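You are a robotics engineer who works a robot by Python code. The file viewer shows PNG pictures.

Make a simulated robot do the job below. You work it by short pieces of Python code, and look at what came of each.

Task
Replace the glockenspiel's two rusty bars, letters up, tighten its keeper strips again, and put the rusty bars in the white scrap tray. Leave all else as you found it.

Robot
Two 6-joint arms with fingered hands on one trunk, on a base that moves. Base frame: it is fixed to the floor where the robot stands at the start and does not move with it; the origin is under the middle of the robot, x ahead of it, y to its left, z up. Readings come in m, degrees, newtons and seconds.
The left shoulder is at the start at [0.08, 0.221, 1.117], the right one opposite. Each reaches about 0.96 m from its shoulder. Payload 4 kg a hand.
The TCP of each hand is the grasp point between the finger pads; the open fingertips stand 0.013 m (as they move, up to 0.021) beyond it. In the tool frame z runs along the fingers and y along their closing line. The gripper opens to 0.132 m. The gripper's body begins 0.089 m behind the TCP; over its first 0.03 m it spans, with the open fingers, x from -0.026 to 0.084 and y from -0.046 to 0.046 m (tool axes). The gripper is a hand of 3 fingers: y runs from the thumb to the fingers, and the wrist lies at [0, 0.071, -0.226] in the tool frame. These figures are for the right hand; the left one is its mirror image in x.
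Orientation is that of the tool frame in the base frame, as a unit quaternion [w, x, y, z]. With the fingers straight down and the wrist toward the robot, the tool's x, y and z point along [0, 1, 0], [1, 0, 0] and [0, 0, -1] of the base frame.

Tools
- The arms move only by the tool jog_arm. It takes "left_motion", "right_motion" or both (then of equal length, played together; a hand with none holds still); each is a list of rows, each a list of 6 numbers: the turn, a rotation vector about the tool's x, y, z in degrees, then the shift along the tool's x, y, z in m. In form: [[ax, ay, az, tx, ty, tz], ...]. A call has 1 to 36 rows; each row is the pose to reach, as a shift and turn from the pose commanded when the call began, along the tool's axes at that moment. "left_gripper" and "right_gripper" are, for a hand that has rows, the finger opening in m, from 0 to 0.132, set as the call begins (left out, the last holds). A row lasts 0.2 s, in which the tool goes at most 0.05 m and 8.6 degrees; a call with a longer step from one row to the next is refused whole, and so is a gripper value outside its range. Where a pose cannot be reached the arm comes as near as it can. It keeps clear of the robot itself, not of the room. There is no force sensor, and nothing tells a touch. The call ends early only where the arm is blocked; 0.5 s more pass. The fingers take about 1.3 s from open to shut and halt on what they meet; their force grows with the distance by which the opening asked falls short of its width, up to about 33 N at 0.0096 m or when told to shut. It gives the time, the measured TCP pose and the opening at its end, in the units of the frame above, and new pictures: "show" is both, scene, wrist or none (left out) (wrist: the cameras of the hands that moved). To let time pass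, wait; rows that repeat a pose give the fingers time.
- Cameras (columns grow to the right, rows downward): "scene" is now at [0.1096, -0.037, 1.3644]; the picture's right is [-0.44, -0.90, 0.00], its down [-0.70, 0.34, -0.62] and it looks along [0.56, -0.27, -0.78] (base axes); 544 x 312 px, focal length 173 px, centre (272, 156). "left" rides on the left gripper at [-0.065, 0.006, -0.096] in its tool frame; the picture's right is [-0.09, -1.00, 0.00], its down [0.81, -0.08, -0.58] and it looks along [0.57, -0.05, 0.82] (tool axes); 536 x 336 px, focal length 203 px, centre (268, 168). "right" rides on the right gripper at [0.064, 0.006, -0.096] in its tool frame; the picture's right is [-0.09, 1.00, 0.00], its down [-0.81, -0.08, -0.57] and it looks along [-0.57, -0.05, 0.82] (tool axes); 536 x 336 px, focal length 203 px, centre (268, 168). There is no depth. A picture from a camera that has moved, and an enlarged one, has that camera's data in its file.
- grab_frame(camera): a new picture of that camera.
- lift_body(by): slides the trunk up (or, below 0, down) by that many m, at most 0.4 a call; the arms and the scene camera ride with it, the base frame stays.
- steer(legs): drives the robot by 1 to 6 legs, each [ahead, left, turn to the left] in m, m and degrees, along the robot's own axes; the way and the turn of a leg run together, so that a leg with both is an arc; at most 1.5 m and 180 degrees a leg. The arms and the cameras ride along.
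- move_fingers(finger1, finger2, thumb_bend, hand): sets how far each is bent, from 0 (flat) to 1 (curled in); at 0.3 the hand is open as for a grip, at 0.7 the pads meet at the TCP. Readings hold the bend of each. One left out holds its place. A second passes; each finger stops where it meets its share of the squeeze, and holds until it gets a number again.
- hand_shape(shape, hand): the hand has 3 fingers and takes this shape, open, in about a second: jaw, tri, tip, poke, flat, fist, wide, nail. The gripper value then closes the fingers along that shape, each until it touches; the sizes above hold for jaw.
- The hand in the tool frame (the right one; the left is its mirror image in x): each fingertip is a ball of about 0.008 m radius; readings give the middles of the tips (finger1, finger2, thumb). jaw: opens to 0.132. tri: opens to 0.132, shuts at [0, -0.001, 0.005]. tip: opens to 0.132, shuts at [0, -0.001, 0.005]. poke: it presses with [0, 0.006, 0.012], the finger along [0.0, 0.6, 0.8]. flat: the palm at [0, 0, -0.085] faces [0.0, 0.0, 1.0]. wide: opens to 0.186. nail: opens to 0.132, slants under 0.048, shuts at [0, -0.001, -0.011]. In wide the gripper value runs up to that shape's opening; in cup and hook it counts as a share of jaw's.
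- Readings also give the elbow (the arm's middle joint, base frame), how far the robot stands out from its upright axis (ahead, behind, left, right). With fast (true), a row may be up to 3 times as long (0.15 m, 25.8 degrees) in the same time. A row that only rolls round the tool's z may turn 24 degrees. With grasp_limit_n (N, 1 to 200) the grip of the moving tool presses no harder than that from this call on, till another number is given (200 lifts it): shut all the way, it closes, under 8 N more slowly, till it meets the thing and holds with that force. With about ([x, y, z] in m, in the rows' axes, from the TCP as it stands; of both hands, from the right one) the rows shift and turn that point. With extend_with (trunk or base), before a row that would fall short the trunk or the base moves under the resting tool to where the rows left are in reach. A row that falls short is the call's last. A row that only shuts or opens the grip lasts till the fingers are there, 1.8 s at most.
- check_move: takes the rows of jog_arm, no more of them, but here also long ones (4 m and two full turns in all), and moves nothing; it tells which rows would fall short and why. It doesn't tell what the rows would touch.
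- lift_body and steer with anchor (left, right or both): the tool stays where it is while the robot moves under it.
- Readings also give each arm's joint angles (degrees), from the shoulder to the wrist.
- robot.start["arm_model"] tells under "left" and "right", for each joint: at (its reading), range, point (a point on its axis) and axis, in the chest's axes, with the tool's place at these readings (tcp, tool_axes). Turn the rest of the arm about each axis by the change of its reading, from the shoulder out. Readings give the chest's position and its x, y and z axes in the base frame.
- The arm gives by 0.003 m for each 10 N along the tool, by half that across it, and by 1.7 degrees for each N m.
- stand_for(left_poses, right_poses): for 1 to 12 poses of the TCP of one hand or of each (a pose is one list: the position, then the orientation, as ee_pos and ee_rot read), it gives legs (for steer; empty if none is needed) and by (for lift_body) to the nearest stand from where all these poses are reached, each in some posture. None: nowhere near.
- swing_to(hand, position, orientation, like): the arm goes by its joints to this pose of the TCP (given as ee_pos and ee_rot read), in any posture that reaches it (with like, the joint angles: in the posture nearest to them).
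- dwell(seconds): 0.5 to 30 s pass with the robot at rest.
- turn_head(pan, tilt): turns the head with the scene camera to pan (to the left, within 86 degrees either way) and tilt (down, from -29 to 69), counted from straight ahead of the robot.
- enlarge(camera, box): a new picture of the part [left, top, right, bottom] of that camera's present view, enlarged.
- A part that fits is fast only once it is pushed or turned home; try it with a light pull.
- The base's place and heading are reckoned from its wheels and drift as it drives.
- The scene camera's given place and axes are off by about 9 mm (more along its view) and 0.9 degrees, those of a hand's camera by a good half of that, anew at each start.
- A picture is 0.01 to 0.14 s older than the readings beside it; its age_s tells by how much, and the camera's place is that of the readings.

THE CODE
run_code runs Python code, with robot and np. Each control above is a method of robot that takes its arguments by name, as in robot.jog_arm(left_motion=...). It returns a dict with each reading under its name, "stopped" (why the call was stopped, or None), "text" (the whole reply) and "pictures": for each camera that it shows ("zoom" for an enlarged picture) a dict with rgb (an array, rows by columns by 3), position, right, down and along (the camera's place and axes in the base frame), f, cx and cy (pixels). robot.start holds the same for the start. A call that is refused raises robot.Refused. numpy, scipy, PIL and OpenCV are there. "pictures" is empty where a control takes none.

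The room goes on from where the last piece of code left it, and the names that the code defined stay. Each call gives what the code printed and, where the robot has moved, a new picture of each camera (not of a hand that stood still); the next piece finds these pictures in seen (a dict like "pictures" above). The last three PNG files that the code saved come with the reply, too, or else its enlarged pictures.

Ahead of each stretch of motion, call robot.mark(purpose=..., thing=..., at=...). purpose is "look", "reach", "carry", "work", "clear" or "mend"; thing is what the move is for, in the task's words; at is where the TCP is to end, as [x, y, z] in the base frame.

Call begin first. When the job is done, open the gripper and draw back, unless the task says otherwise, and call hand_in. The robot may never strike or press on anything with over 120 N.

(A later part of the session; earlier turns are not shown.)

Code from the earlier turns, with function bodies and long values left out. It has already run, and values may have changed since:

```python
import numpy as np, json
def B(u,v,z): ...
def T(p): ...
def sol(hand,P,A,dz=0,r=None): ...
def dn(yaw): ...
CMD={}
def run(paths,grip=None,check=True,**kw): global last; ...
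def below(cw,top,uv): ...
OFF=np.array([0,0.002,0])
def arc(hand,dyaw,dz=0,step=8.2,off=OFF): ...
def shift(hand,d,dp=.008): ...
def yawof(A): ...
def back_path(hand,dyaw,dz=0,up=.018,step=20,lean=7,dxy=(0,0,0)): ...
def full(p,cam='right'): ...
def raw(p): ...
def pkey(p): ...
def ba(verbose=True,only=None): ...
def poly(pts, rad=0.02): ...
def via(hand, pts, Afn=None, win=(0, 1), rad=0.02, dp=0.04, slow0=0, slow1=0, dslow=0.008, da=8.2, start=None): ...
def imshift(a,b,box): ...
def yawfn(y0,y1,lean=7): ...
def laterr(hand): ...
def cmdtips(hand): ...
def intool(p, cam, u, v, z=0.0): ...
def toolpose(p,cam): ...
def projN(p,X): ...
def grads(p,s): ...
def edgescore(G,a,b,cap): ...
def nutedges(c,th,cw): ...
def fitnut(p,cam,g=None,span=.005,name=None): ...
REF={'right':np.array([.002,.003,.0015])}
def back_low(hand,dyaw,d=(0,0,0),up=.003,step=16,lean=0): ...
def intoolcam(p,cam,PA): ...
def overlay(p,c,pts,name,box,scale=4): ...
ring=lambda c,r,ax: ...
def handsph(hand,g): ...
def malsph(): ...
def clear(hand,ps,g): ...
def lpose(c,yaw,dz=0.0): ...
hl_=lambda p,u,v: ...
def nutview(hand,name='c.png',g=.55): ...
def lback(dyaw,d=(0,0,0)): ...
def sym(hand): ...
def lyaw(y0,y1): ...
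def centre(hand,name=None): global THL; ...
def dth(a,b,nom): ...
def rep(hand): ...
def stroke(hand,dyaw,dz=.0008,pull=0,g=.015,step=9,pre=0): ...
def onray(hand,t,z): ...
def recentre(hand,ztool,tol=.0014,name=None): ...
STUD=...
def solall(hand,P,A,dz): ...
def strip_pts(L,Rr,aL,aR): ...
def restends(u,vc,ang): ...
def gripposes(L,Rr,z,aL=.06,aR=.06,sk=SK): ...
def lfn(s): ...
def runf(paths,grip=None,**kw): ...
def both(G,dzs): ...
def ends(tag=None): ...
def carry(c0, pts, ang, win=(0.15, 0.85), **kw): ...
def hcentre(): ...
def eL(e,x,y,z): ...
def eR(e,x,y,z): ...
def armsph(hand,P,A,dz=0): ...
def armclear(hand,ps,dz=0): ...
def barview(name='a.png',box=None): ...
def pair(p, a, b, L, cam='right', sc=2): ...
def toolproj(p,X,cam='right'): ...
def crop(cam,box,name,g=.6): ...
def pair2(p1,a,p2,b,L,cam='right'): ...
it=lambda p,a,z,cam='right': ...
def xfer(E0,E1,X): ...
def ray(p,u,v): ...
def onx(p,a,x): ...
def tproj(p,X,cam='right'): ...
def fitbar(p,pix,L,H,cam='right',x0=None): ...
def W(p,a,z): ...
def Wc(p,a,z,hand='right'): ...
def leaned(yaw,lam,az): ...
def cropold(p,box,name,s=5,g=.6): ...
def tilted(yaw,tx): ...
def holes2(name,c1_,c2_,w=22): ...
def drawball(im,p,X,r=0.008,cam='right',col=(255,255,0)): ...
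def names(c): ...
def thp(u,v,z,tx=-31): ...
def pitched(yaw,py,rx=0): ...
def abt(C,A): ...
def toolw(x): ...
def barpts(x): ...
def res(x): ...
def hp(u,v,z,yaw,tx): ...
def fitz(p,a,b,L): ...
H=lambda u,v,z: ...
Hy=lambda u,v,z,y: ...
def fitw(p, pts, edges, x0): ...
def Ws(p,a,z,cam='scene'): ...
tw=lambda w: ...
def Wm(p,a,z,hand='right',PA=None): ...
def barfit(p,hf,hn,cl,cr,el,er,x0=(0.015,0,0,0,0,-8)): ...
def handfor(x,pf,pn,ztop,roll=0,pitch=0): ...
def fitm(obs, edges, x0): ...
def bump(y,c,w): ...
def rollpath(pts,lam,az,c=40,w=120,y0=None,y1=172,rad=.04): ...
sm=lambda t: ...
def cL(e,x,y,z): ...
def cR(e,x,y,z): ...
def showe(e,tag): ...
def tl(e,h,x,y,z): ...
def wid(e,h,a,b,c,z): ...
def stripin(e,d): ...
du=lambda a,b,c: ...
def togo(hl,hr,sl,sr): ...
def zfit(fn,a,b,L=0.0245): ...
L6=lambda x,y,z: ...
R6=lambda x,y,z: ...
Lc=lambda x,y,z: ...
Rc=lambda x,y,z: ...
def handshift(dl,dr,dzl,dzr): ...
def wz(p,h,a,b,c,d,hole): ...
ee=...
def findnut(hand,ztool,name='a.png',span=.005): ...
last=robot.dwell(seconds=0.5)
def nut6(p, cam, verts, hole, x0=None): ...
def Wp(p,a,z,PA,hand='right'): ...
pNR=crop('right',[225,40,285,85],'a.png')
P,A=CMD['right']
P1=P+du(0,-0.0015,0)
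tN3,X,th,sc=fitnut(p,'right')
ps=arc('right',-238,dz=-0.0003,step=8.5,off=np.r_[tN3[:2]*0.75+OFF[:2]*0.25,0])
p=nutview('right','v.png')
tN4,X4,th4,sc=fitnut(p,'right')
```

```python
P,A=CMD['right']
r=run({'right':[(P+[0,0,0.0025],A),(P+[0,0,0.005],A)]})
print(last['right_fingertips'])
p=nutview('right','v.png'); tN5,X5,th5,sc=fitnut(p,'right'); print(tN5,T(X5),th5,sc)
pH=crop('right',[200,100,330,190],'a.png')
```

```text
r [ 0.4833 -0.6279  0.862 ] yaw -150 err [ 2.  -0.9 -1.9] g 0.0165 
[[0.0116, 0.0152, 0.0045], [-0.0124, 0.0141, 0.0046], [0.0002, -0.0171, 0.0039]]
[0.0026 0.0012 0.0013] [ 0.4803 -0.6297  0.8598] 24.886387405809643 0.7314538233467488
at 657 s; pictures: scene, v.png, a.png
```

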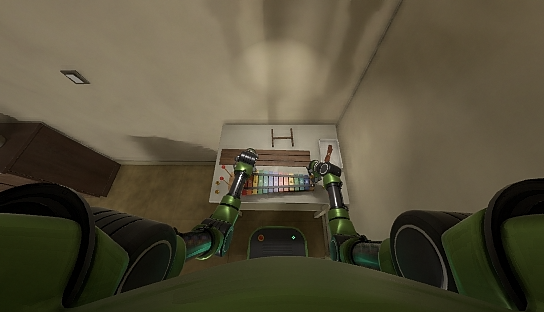

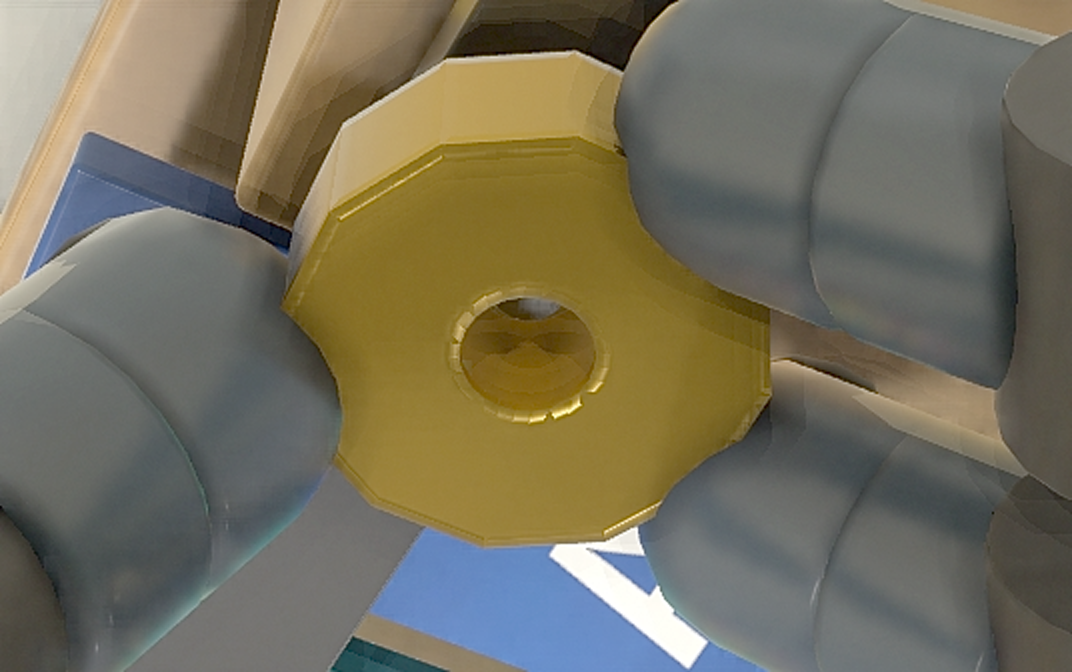

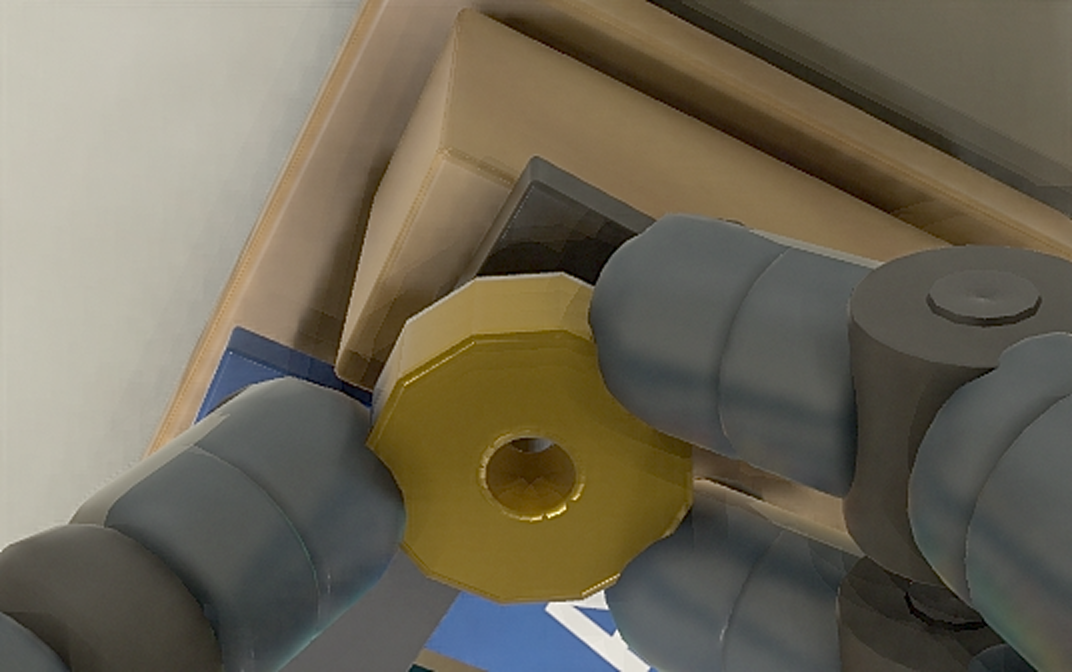

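```python
TURN={'FR':-238}
P,A=CMD['right']; print('axis at -150',T(P+A@tN5))
def look(hand,name=None):
    p=nutview(hand,'v.png'); t,X,th,sc=fitnut(p,hand,name=name); P,A=CMD[hand]
    print('  nut in tool',np.round(t*1000,1),'cmd-frame',T(P+A@t),'th %.1f score %.2f'%(th,sc)); return t,th,sc
def goaxis(hand,c,ztcp):
    P,A=CMD[hand]; d=B(c[0],c[1],0)-(P+A@OFF); d[2]=ztcp-P[2]; return d
cFR=np.array([0.4803,-0.6300])
ps=back_low('right',300,goaxis('right',cFR,0.8598),up=.002,step=18)
r=runf({'right':ps},{'right':0.034})
t,th0,sc=look('right','a.png')
```

```text
axis at -150 [ 0.4815 -0.6298  0.8626]
r [ 0.4827 -0.6307  0.8612] yaw 150 err [0.7 0.3 1.4] g 0.0337 
  nut in tool [ 0.2  1.2 -1.3] cmd-frame [ 0.4809 -0.6306  0.8611] th 22.2 score 0.90
at 662 s; pictures: scene, right, v.png, a.png
```

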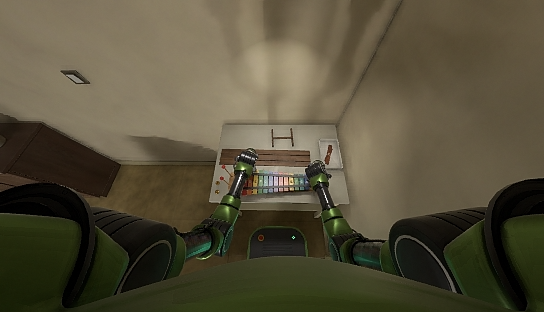

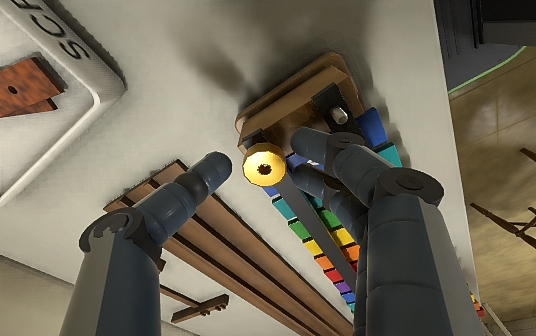

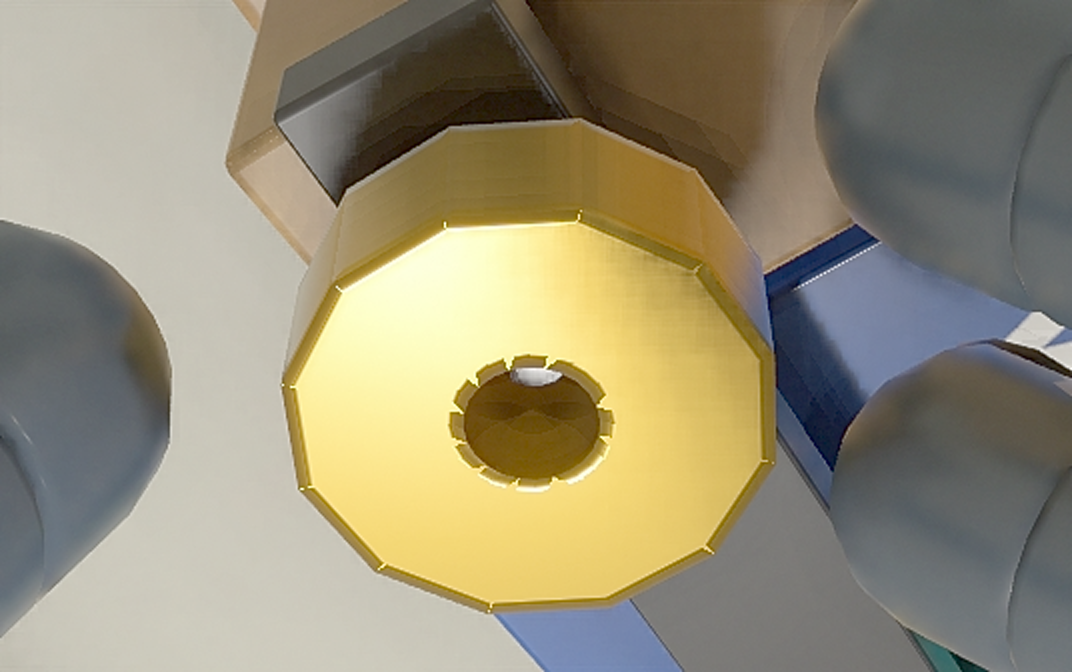

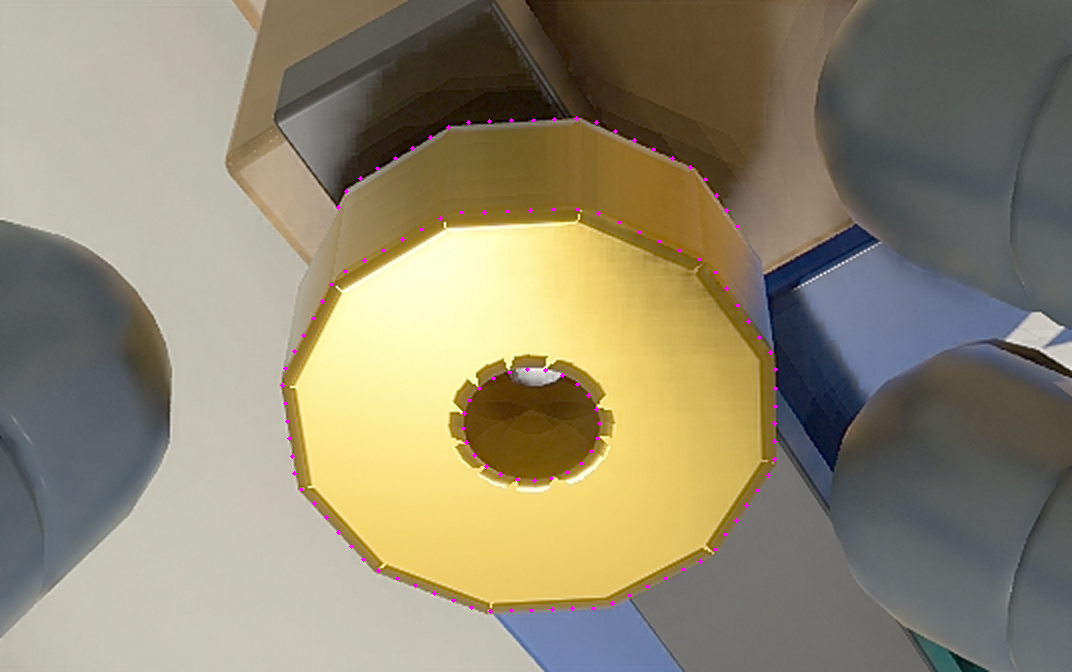

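```python
def rstroke(k,dy,g=0.014,lim=14,dz=None):
    ps=[CMD['right']]+arc('right',dy,dy/360*0.001 if dz is None else dz,8.5)
    run({'right':ps},{'right':g},grasp_limit_n=lim); TURN[k]+=dy
    print('  tips',last['right_fingertips'])
def fixxy(hand,t,tol=0.0014):
    e=np.r_[(t-REF[hand])[:2],0]
    assert np.linalg.norm(e)<0.005
    if np.linalg.norm(e)>tol:
        P,A=CMD[hand]; d=A@e; d[2]=0; run({hand:[(P+d,A)]})
for i in range(3):
    rstroke('FR',-300)
    t,th1,sc=look('right'); print('  turned',dth(th0,th1,-300),TURN)
    assert sc>0.5 and abs(dth(th0,th1,-300)+300)<12
    ps=back_low('right',300,goaxis('right',cFR+[0.0004,-0.0003],0.8598),up=.002,step=18)
    r=runf({'right':ps},{'right':0.034})
    t,th0,sc=look('right','a.png'); assert sc>0.7
    fixxy('right',t)
```

```text
Traceback (most recent call last):
  File "code300", line 11, in <module>
    rstroke('FR',-300)
    ~~~~~~~^^^^^^^^^^^
  File "code300", line 3, in rstroke
    run({'right':ps},{'right':g},grasp_limit_n=lim); TURN[k]+=dy
    ~~~^^^^^^^^^^^^^^^^^^^^^^^^^^^^^^^^^^^^^^^^^^^^
  File "code29", line 17, in run
    ck=robot.check_move(**args)['text']
       ~~~~~~~~~~~~~~~~^^^^^^^^
Refused: the rows must be a list of 1 to 36 entries
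at 662 s; pictures: none, as the robot has not moved
```

```python
def rstroke(k,dy,g=0.014,lim=14,dz=None):
    ps=[CMD['right']]+arc('right',dy,dy/360*0.001 if dz is None else dz,8.58)
    run({'right':ps},{'right':g},grasp_limit_n=lim); TURN[k]+=dy
    print('  tips',last['right_fingertips'])
for i in range(3):
    rstroke('FR',-300)
    t,th1,sc=look('right'); print('  turned',dth(th0,th1,-300),TURN)
    assert sc>0.5 and abs(dth(th0,th1,-300)+300)<12
    ps=back_low('right',300,goaxis('right',cFR+[0.0004,-0.0003],0.8598),up=.002,step=18)
    r=runf({'right':ps},{'right':0.034})
    t,th0,sc=look('right','a.png'); assert sc>0.7
    fixxy('right',t)
```

```text
r [ 0.4818 -0.6292  0.8591] yaw -150 err [-0.3 -0.2  0.1] g 0.0185 
  tips [[0.0115, 0.0147, 0.0041], [-0.0121, 0.0148, 0.0044], [-0.0001, -0.017, 0.0026]]
  nut in tool [ 0.3  0.5 -1.1] cmd-frame [ 0.4817 -0.6295  0.8601] th 6.6 score 0.77
  turned -285.5960724959523 {'FR': -538}
Traceback (most recent call last):
  File "code301", line 8, in <module>
    assert sc>0.5 and abs(dth(th0,th1,-300)+300)<12
           ^^^^^^^^^^^^^^^^^^^^^^^^^^^^^^^^^^^^^^^^
AssertionError
at 671 s; pictures: scene, right, v.png
```

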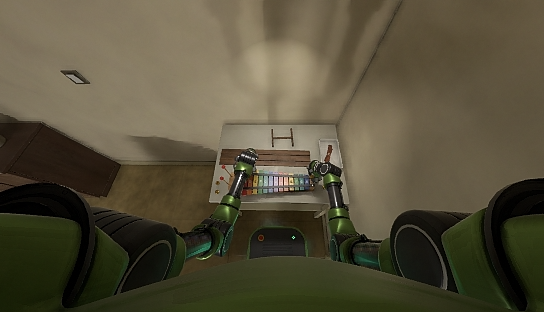

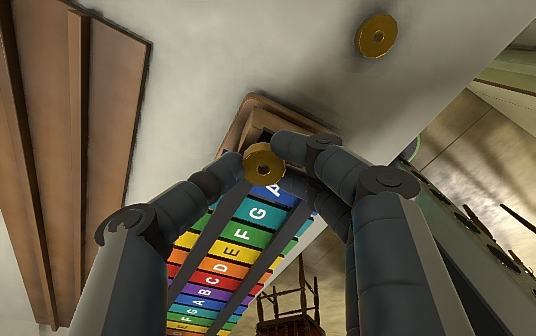

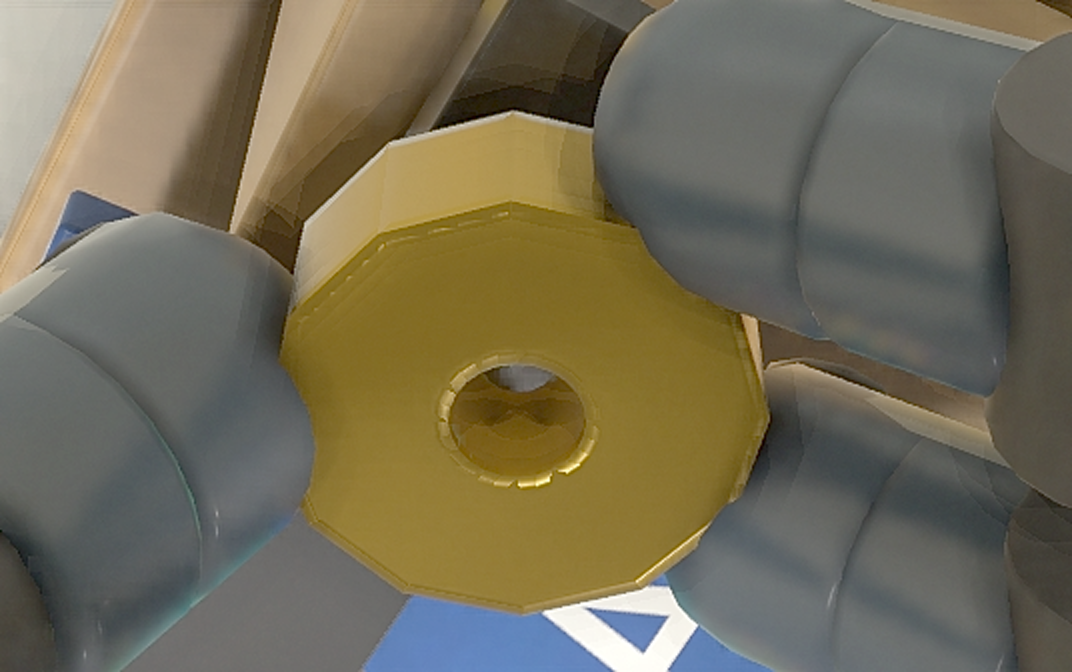

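```python
def rback(k,c,z,low=True):
    d=goaxis('right',c,z); dy=150-yawof(CMD['right'][1])
    ps=back_low('right',dy,d,up=.002,step=18) if low else back_path('right',dy,dz=d[2],dxy=np.r_[d[:2],0])
    runf({'right':ps},{'right':0.034})
    t,th0,sc=look('right','a.png'); assert sc>0.7
    fixxy('right',t); return th0
for i in range(2):
    th0=rback('FR',cFR+[0.0006,0],0.8598)
    rstroke('FR',-300)
    t,th1,sc=look('right'); print('  turned',dth(th0,th1,-292),TURN)
    assert sc>0.5
```

```text
r [ 0.4817 -0.6323  0.8594] yaw 150 err [-0.9 -1.3 -0.4] g 0.033 
  nut in tool [-0.8  1.2 -0.7] cmd-frame [ 0.482  -0.6297  0.8605] th 7.5 score 0.90
r [ 0.4829 -0.6316  0.86  ] yaw 150 err [-0.8 -1.6  0.2] g 0.033 
r [ 0.4837 -0.6297  0.8587] yaw -150 err [ 0.1 -1.6 -0.3] g 0.0164 
  tips [[0.012, 0.015, 0.0055], [-0.0122, 0.0151, 0.0049], [-0.0002, -0.0164, 0.004]]
  nut in tool [ 0.8  1.4 -0.8] cmd-frame [ 0.4828 -0.6294  0.8598] th 6.1 score 0.78
  turned -301.3763463886718 {'FR': -838}
r [ 0.4827 -0.6322  0.8597] yaw 150 err [ 0.1 -1.2 -0.1] g 0.0344 
  nut in tool [-0.5  1.3  0.7] cmd-frame [ 0.4817 -0.6299  0.8591] th 8.9 score 0.90
r [ 0.4828 -0.6306  0.8598] yaw -150 err [ 0.2 -1.6  0.8] g 0.0168 
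  tips [[0.0119, 0.0124, 0.0037], [-0.0115, 0.0169, 0.0048], [0.0, -0.0166, 0.004]]
  nut in tool [-2.   1.4  0.7] cmd-frame [ 0.4804 -0.6279  0.8582] th 11.1 score 0.70
  turned -297.74469538178425 {'FR': -1138}
at 699 s; pictures: scene, a.png, v.png
```

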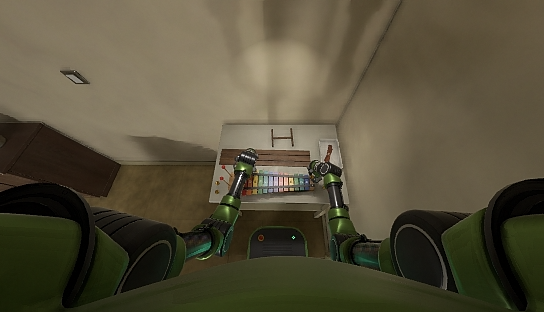

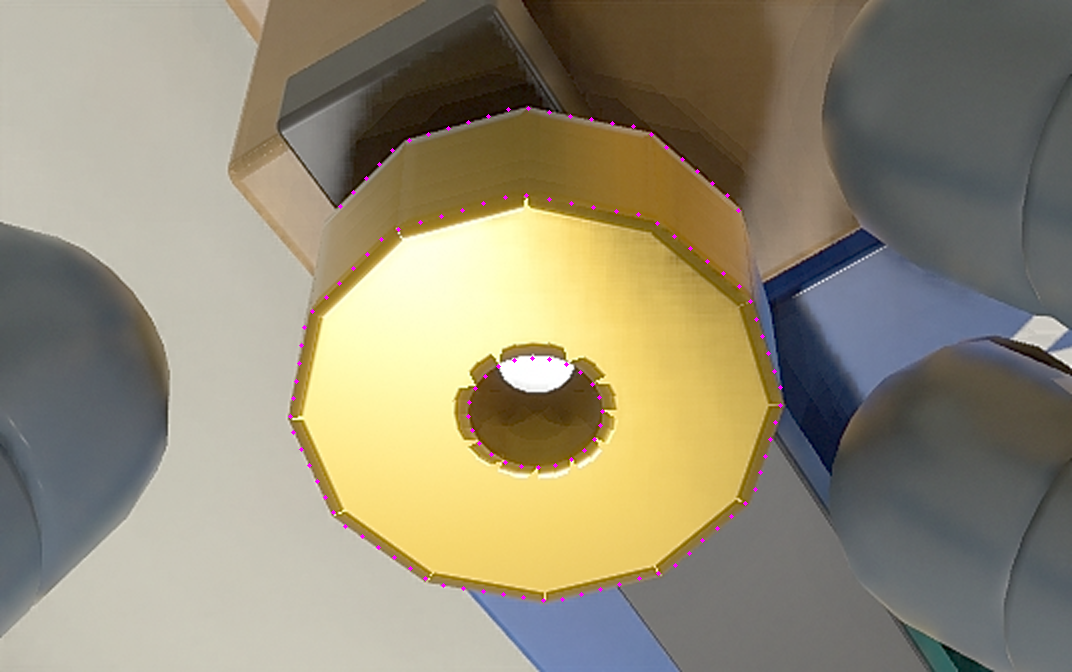

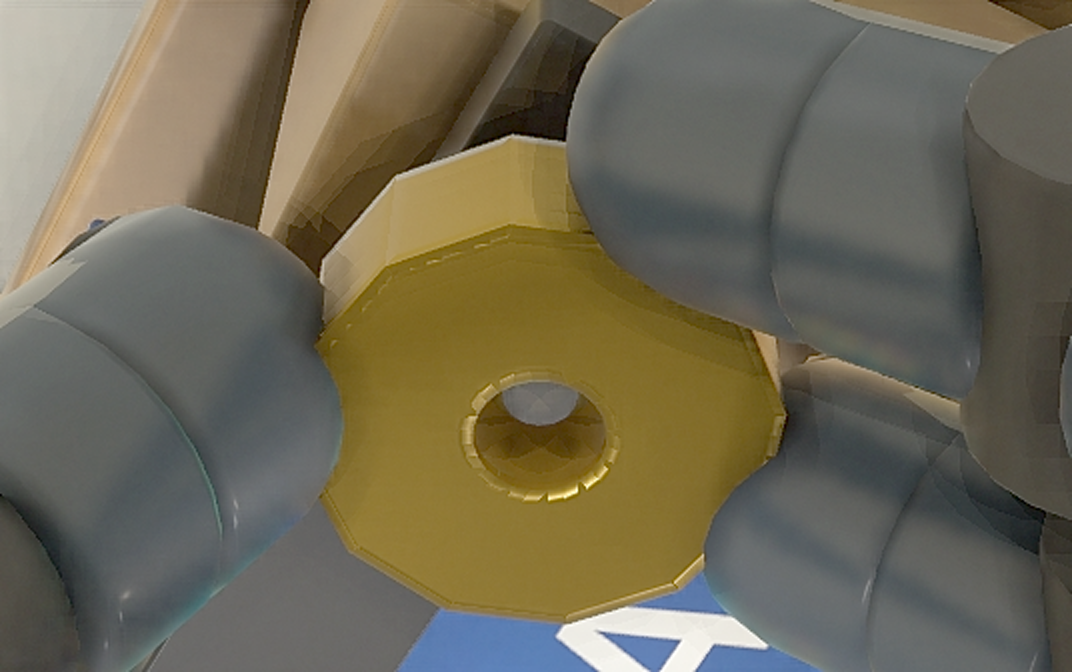

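```python
th0=rback('FR',cFR+[0.0010,0.0004],0.8600)
rstroke('FR',-300,dz=-0.0005)
t,th1,sc=look('right'); print('  turned',dth(th0,th1,-295),TURN)
```

```text
r [ 0.4827 -0.6315  0.86  ] yaw 150 err [-0.4 -0.9  0. ] g 0.0352 
  nut in tool [1.1 2.2 1.4] cmd-frame [ 0.4806 -0.6304  0.8586] th 11.3 score 0.91
r [ 0.4812 -0.6296  0.8593] yaw -150 err [-1.9 -1.  -0.2] g 0.0181 
  tips [[0.0126, 0.0145, 0.0041], [-0.0122, 0.0154, 0.0045], [0.0001, -0.0165, 0.0023]]
  nut in tool [0.7 1.6 1.1] cmd-frame [ 0.482  -0.63    0.8584] th 19.3 score 0.67
  turned -292.0024279109824 {'FR': -1438}
at 712 s; pictures: scene, a.png, v.png
```

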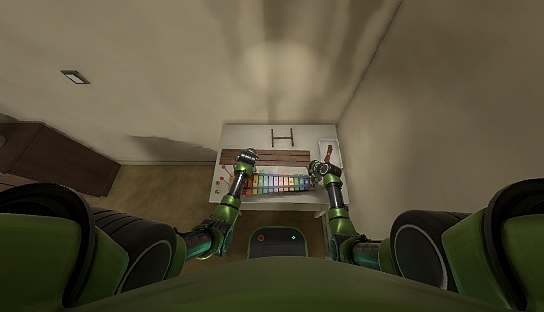

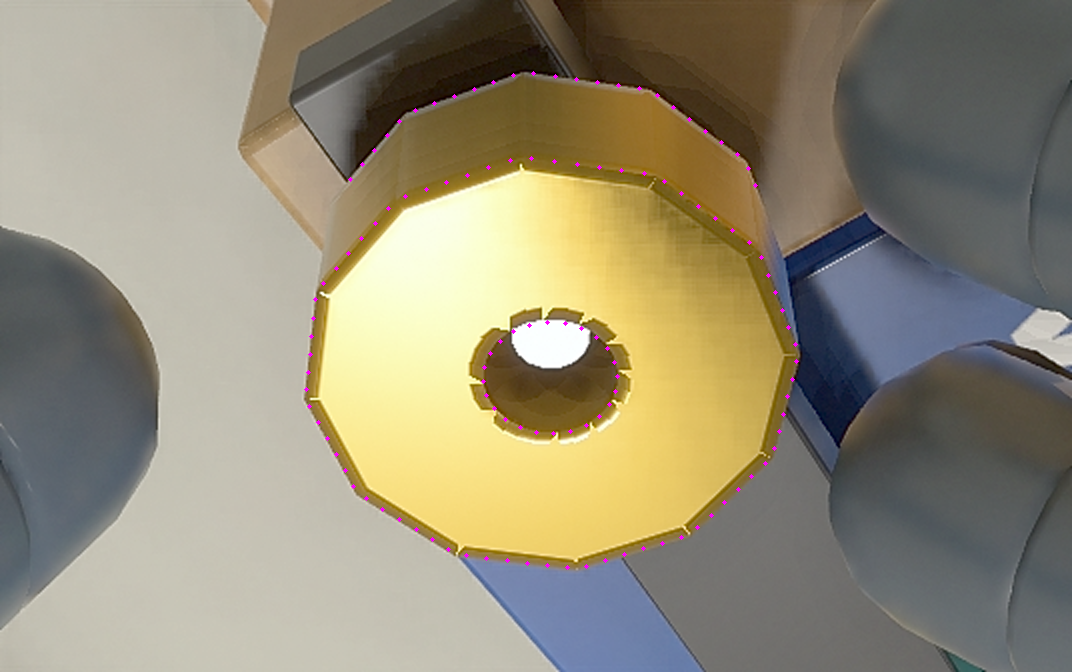

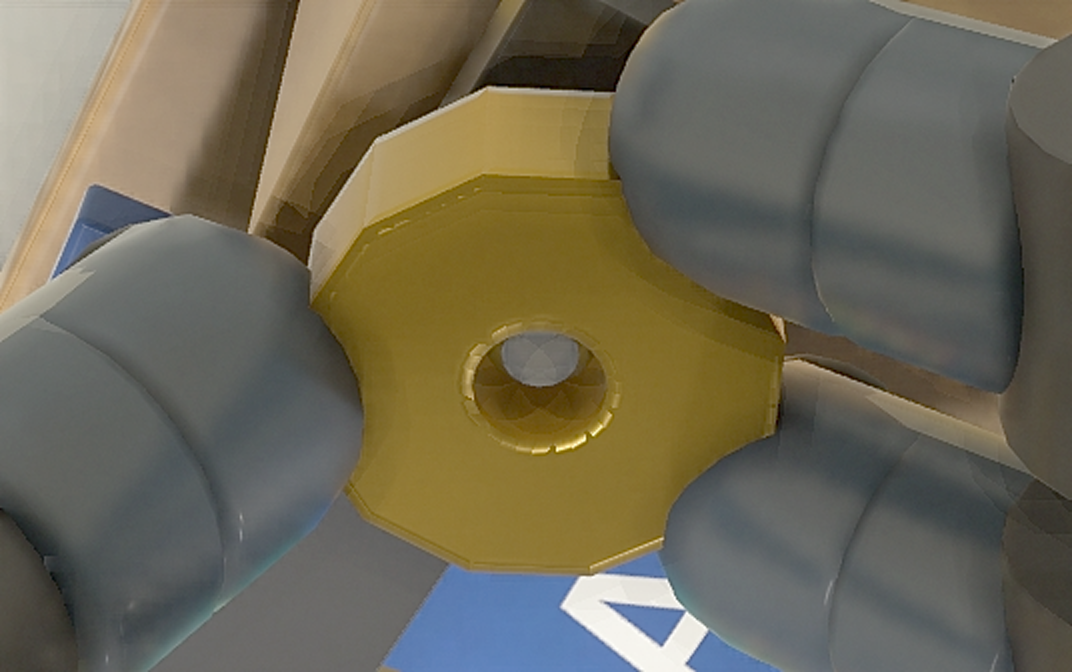

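```python
th0=rback('FR',cFR+[0.0008,0.0002],0.8592)
thp=th0
for i in range(3):
    if i==0: rstroke('FR',-24,g=0.012,lim=24,dz=0)
    else: run({'right':arc('right',-24,0,8)}); TURN['FR']-=24
    t,th1,sc=look('right'); print('  nut turned',dth(thp,th1,-12),last['right_fingertips']); 
    moved=dth(thp,th1,-12); thp=th1
    if moved>-8: break
```

```text
r [ 0.4822 -0.6311  0.8596] yaw 150 err [-0.6 -0.3  0.4] g 0.0337 
  nut in tool [0.5 2.2 1.6] cmd-frame [ 0.4807 -0.6302  0.8576] th 15.9 score 0.91
r [ 0.4826 -0.6317  0.858 ] yaw 126 err [ 0.4 -0.3 -1.2] g 0.0187 
  tips [[0.0117, 0.0151, 0.0043], [-0.0121, 0.0153, 0.0037], [-0.0005, -0.0152, 0.0019]]
  nut in tool [-0.2  2.3  1.8] cmd-frame [ 0.4811 -0.6294  0.8574] th 2.2 score 0.64
  nut turned -13.657294257836904 [[0.0117, 0.0151, 0.0043], [-0.0121, 0.0153, 0.0037], [-0.0005, -0.0152, 0.0019]]
r [ 0.4806 -0.6323  0.8584] yaw 102 err [-0.9 -0.5 -0.8] g 0.0186 
  nut in tool [0.6 2.4 0.3] cmd-frame [ 0.4804 -0.6295  0.8589] th 27.1 score 0.67
  nut turned -5.114629060560368 [[0.0117, 0.0151, 0.0043], [-0.0121, 0.0153, 0.0037], [-0.0005, -0.0152, 0.0019]]
at 721 s; pictures: scene, right, a.png, v.png
```

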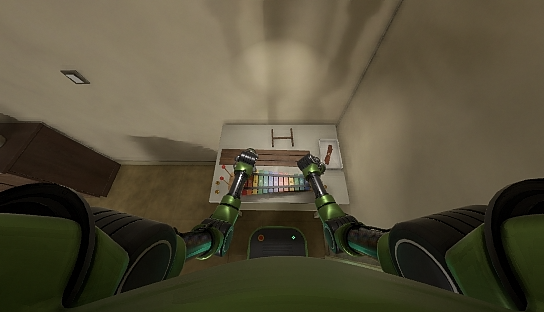

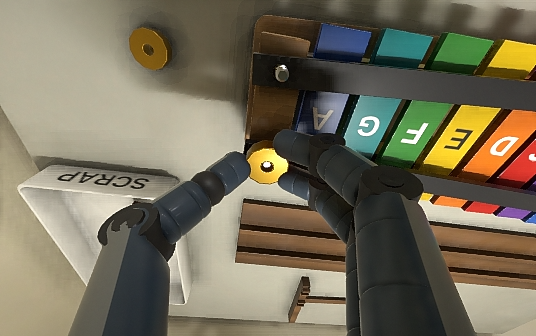

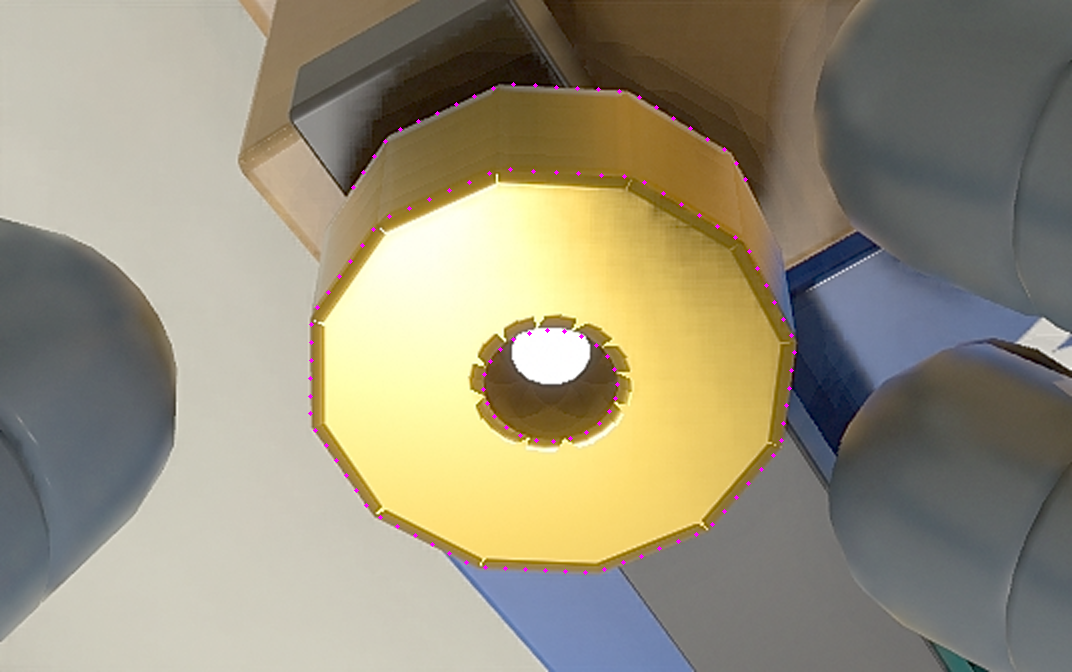

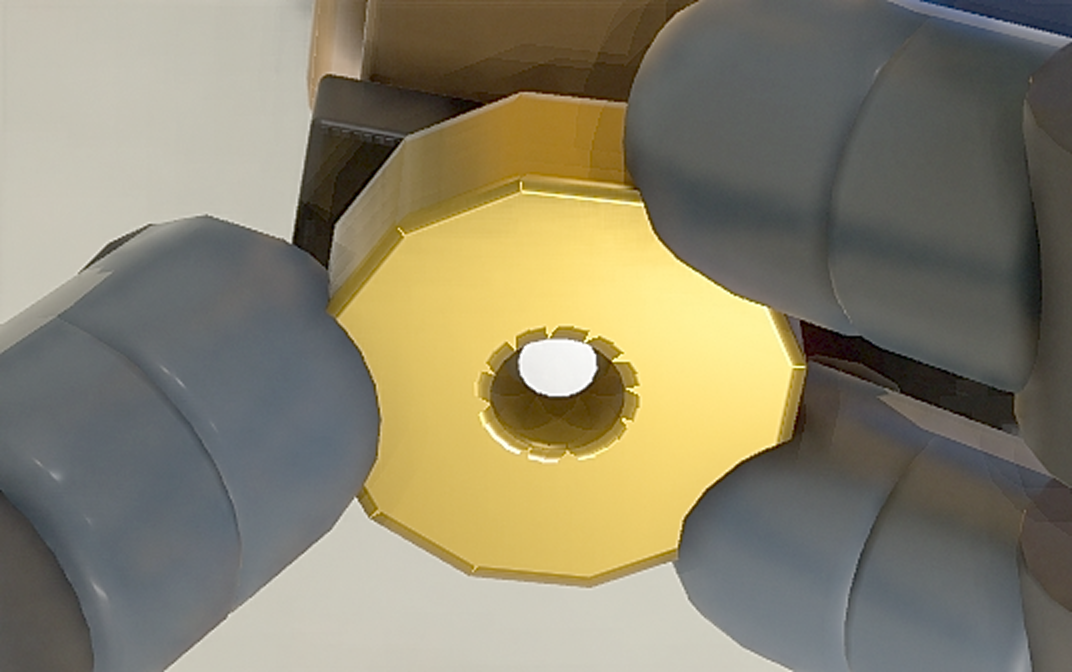

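```python
rstroke('FR',-24,g=0.010,lim=200,dz=0)
t,th1,sc=look('right'); print('  nut turned',dth(thp,th1,-10)); thp=th1
pH=crop('right',[200,100,330,190],'a.png')
```

```text
r [ 0.48   -0.6331  0.8573] yaw 78 err [-0.7 -1.3 -1.9] g 0.0185 
  tips [[0.0117, 0.0151, 0.0043], [-0.0121, 0.0153, 0.0037], [-0.0001, -0.0132, 0.0028]]
  nut in tool [0.7 2.6 0.7] cmd-frame [ 0.4805 -0.6291  0.8585] th 1.6 score 0.66
  nut turned 4.553216237765618
at 722 s; pictures: scene, right, v.png, a.png
```

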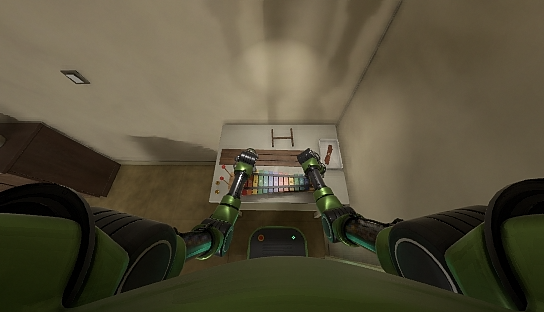

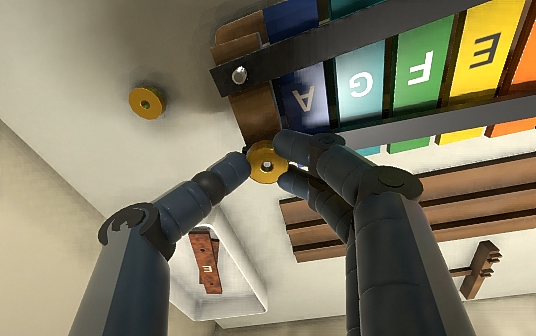

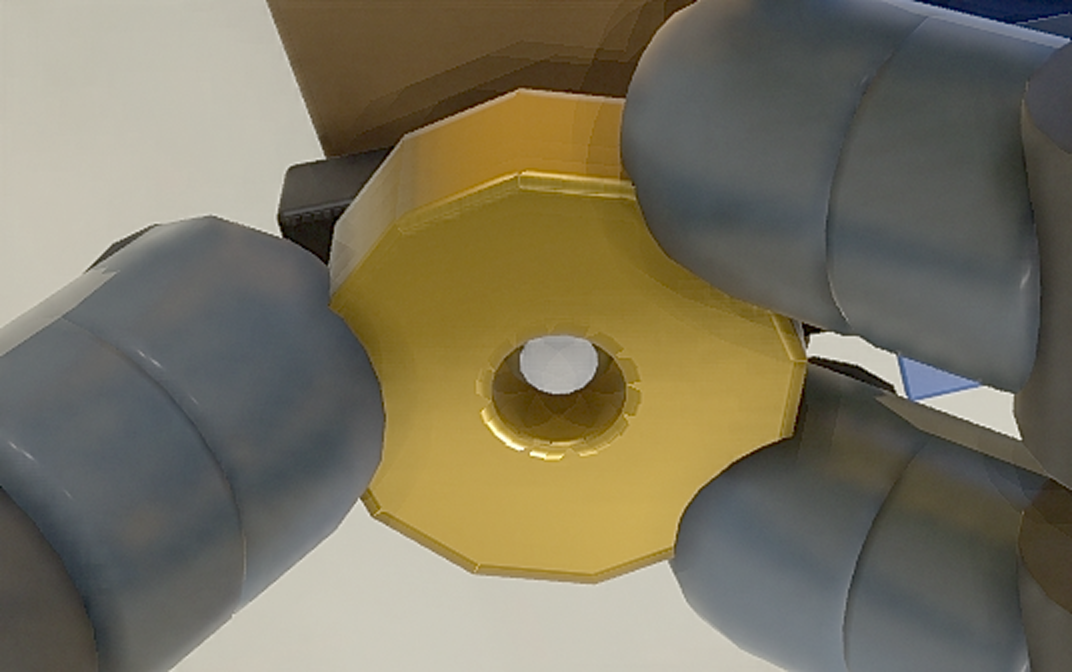

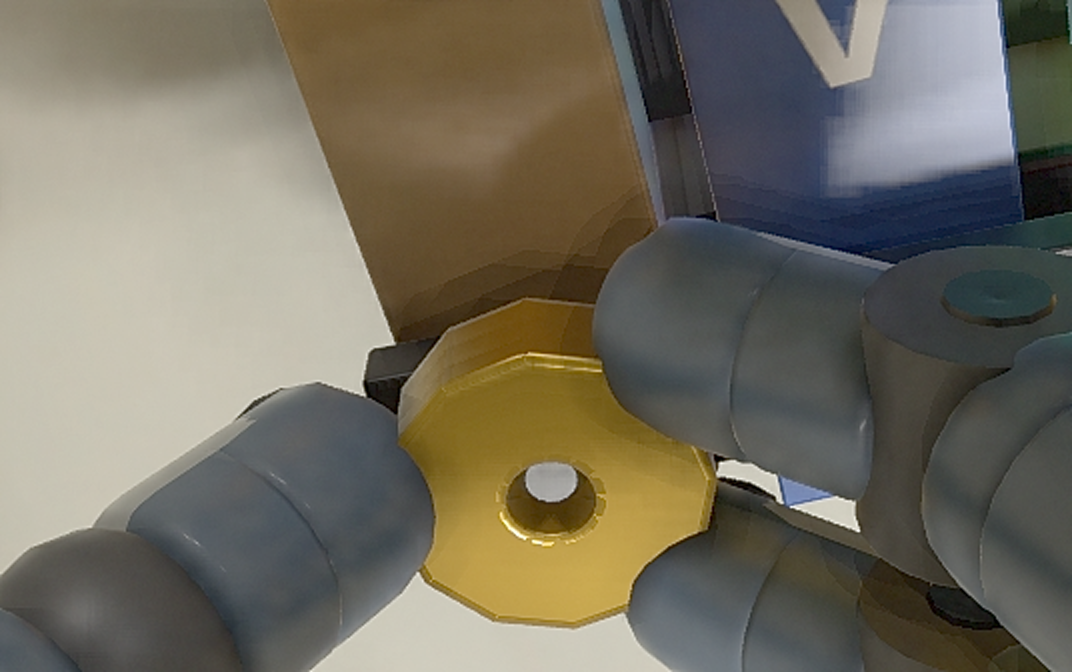

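```python
for i in range(6):
    run({'right':arc('right',-16,0,8)}); TURN['FR']-=16
    t,th1,sc=look('right','a.png'); moved=dth(thp,th1,-8); thp=th1
    print('  nut turned %.1f'%moved,last['right_fingertips'])
    if moved>-6: break
```

```text
r [ 0.4787 -0.6332  0.8594] yaw 62 err [-1.5 -1.7  0.2] g 0.0186 
  nut in tool [0.6 2.5 0.5] cmd-frame [ 0.4808 -0.629   0.8587] th 16.9 score 0.67
  nut turned -14.8 [[0.0117, 0.0151, 0.0043], [-0.0121, 0.0153, 0.0037], [-0.0003, -0.0149, 0.0029]]
r [ 0.478  -0.6315  0.8582] yaw 47 err [-1.7 -0.3 -1. ] g 0.0182 
  nut in tool [0.4 2.5 0.4] cmd-frame [ 0.4812 -0.6291  0.8588] th 5.1 score 0.67
  nut turned -11.7 [[0.0117, 0.0151, 0.0043], [-0.0121, 0.0153, 0.0037], [-0.0003, -0.0149, 0.0029]]
r [ 0.4766 -0.6277  0.8566] yaw 30 err [-2.7  3.1 -2.6] g 0.0181 
  nut in tool [-2.6  1.8  0.6] cmd-frame [ 0.4823 -0.6322  0.8586] th 4.8 score 0.65
  nut turned -0.4 [[0.0117, 0.0107, 0.0036], [-0.0123, 0.0165, 0.0045], [-0.0003, -0.0149, 0.0029]]
at 725 s; pictures: scene, right, v.png, a.png
```

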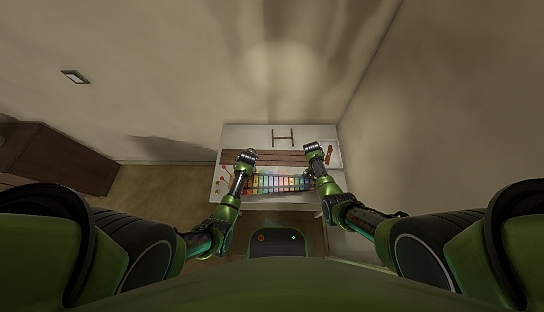

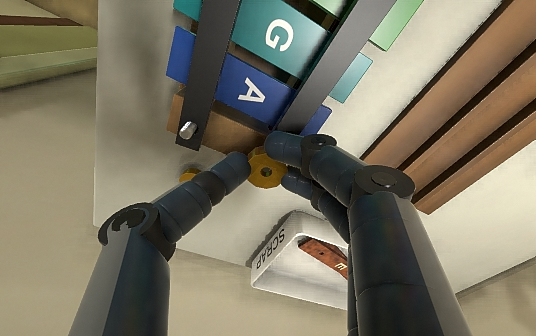

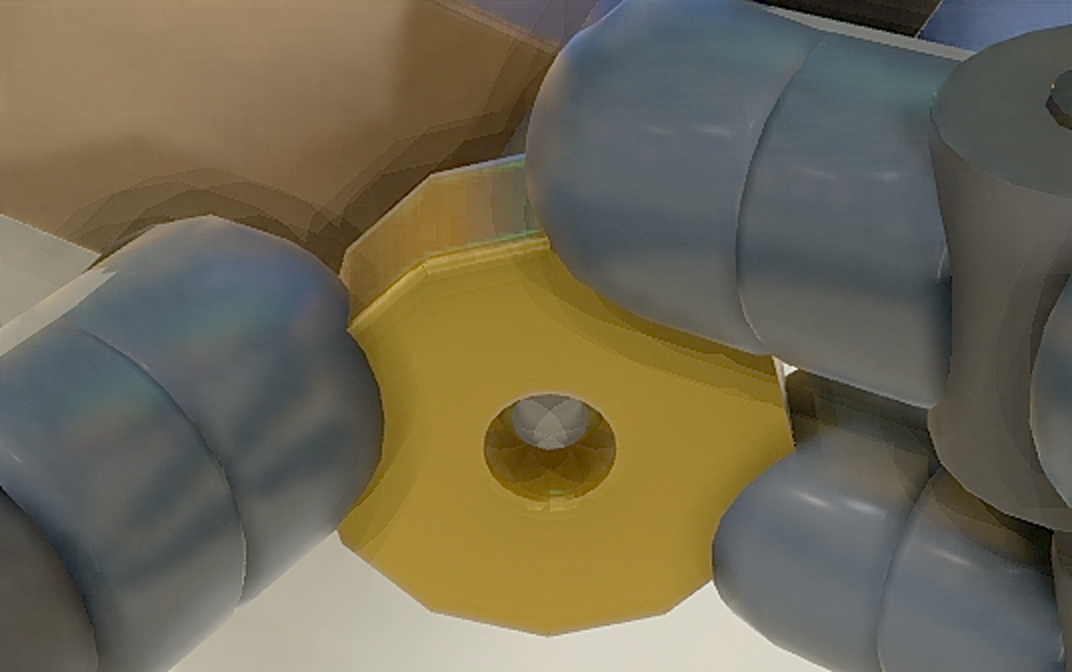

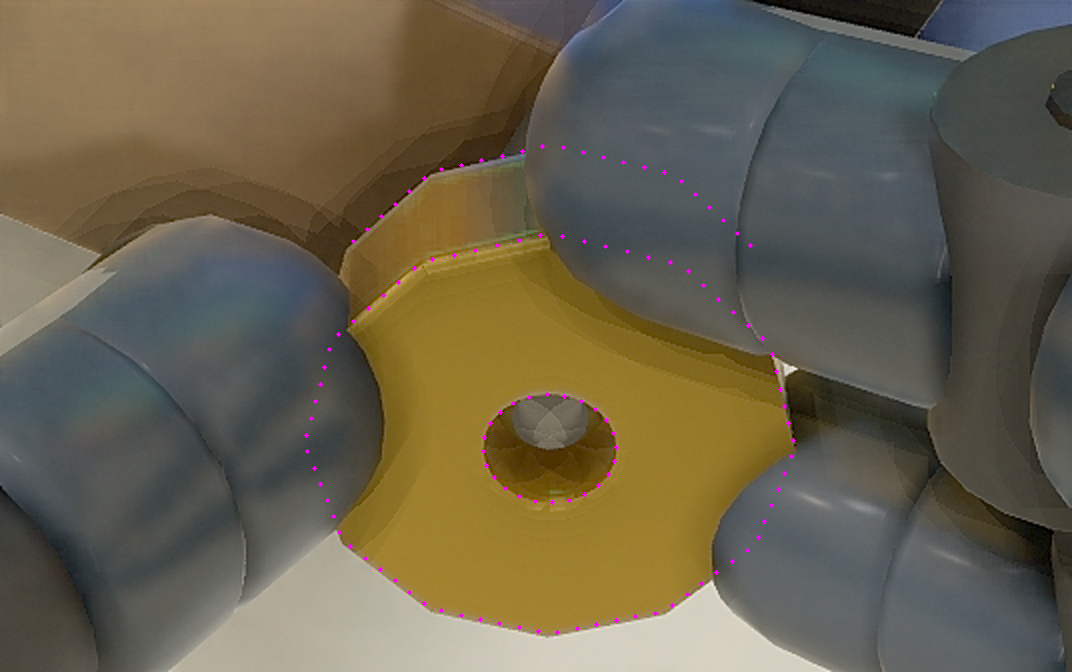

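```python
robot.mark(purpose='clear',thing='thumb nut of the far keeper strip, right end',at=(CMD['right'][0]+[0,0,0.03]).tolist())
r=run({'right':[CMD['right']]},{'right':0.034})
t,thFR,sc=look('right','b.png')
P0,A0=CMD['right']; cN=np.array([0.437,-0.7163]); A1=dn(150); P1=B(cN[0],cN[1],0.8115)-A1@OFF
y0=yawof(A0)
ps=via('right',[np.r_[P0[:2],0.893],np.r_[P1[:2],0.893],P1],lambda s:dn(y0+(150-y0)*s),win=(.17,.85),rad=.02,slow0=.004,slow1=.003,dslow=.011)
print(len(ps),[round(sol('right',*q)[0][5]) for q in ps])
robot.mark(purpose='reach',thing='thumb nut of the near keeper strip, right end',at=(P1-[0,0,0.017]).tolist())
r=run({'right':ps})
t2,t,th,sc=findnut('right',0.018)
```

```text
r [ 0.4788 -0.6328  0.8591] yaw 30 err [-0.6 -2.  -0.1] g 0.0342 
  nut in tool [1.5 1.8 0.7] cmd-frame [ 0.4802 -0.6286  0.8585] th 5.3 score 0.94
18 [-110, -113, -111, -108, -105, -101, -96, -91, -85, -79, -72, -65, -58, -51, -45, -38, -33, -31]
r [ 0.438  -0.7196  0.8112] yaw 150 err [-0.7 -2.3 -0.3] g 0.034 
nut in tool [-0.0031  0.0003  0.021 ] on ray [-0.0014  0.0005  0.018 ] th 15.4 score 0.83
at 731 s; pictures: scene, right, v.png, b.png, a.png
```

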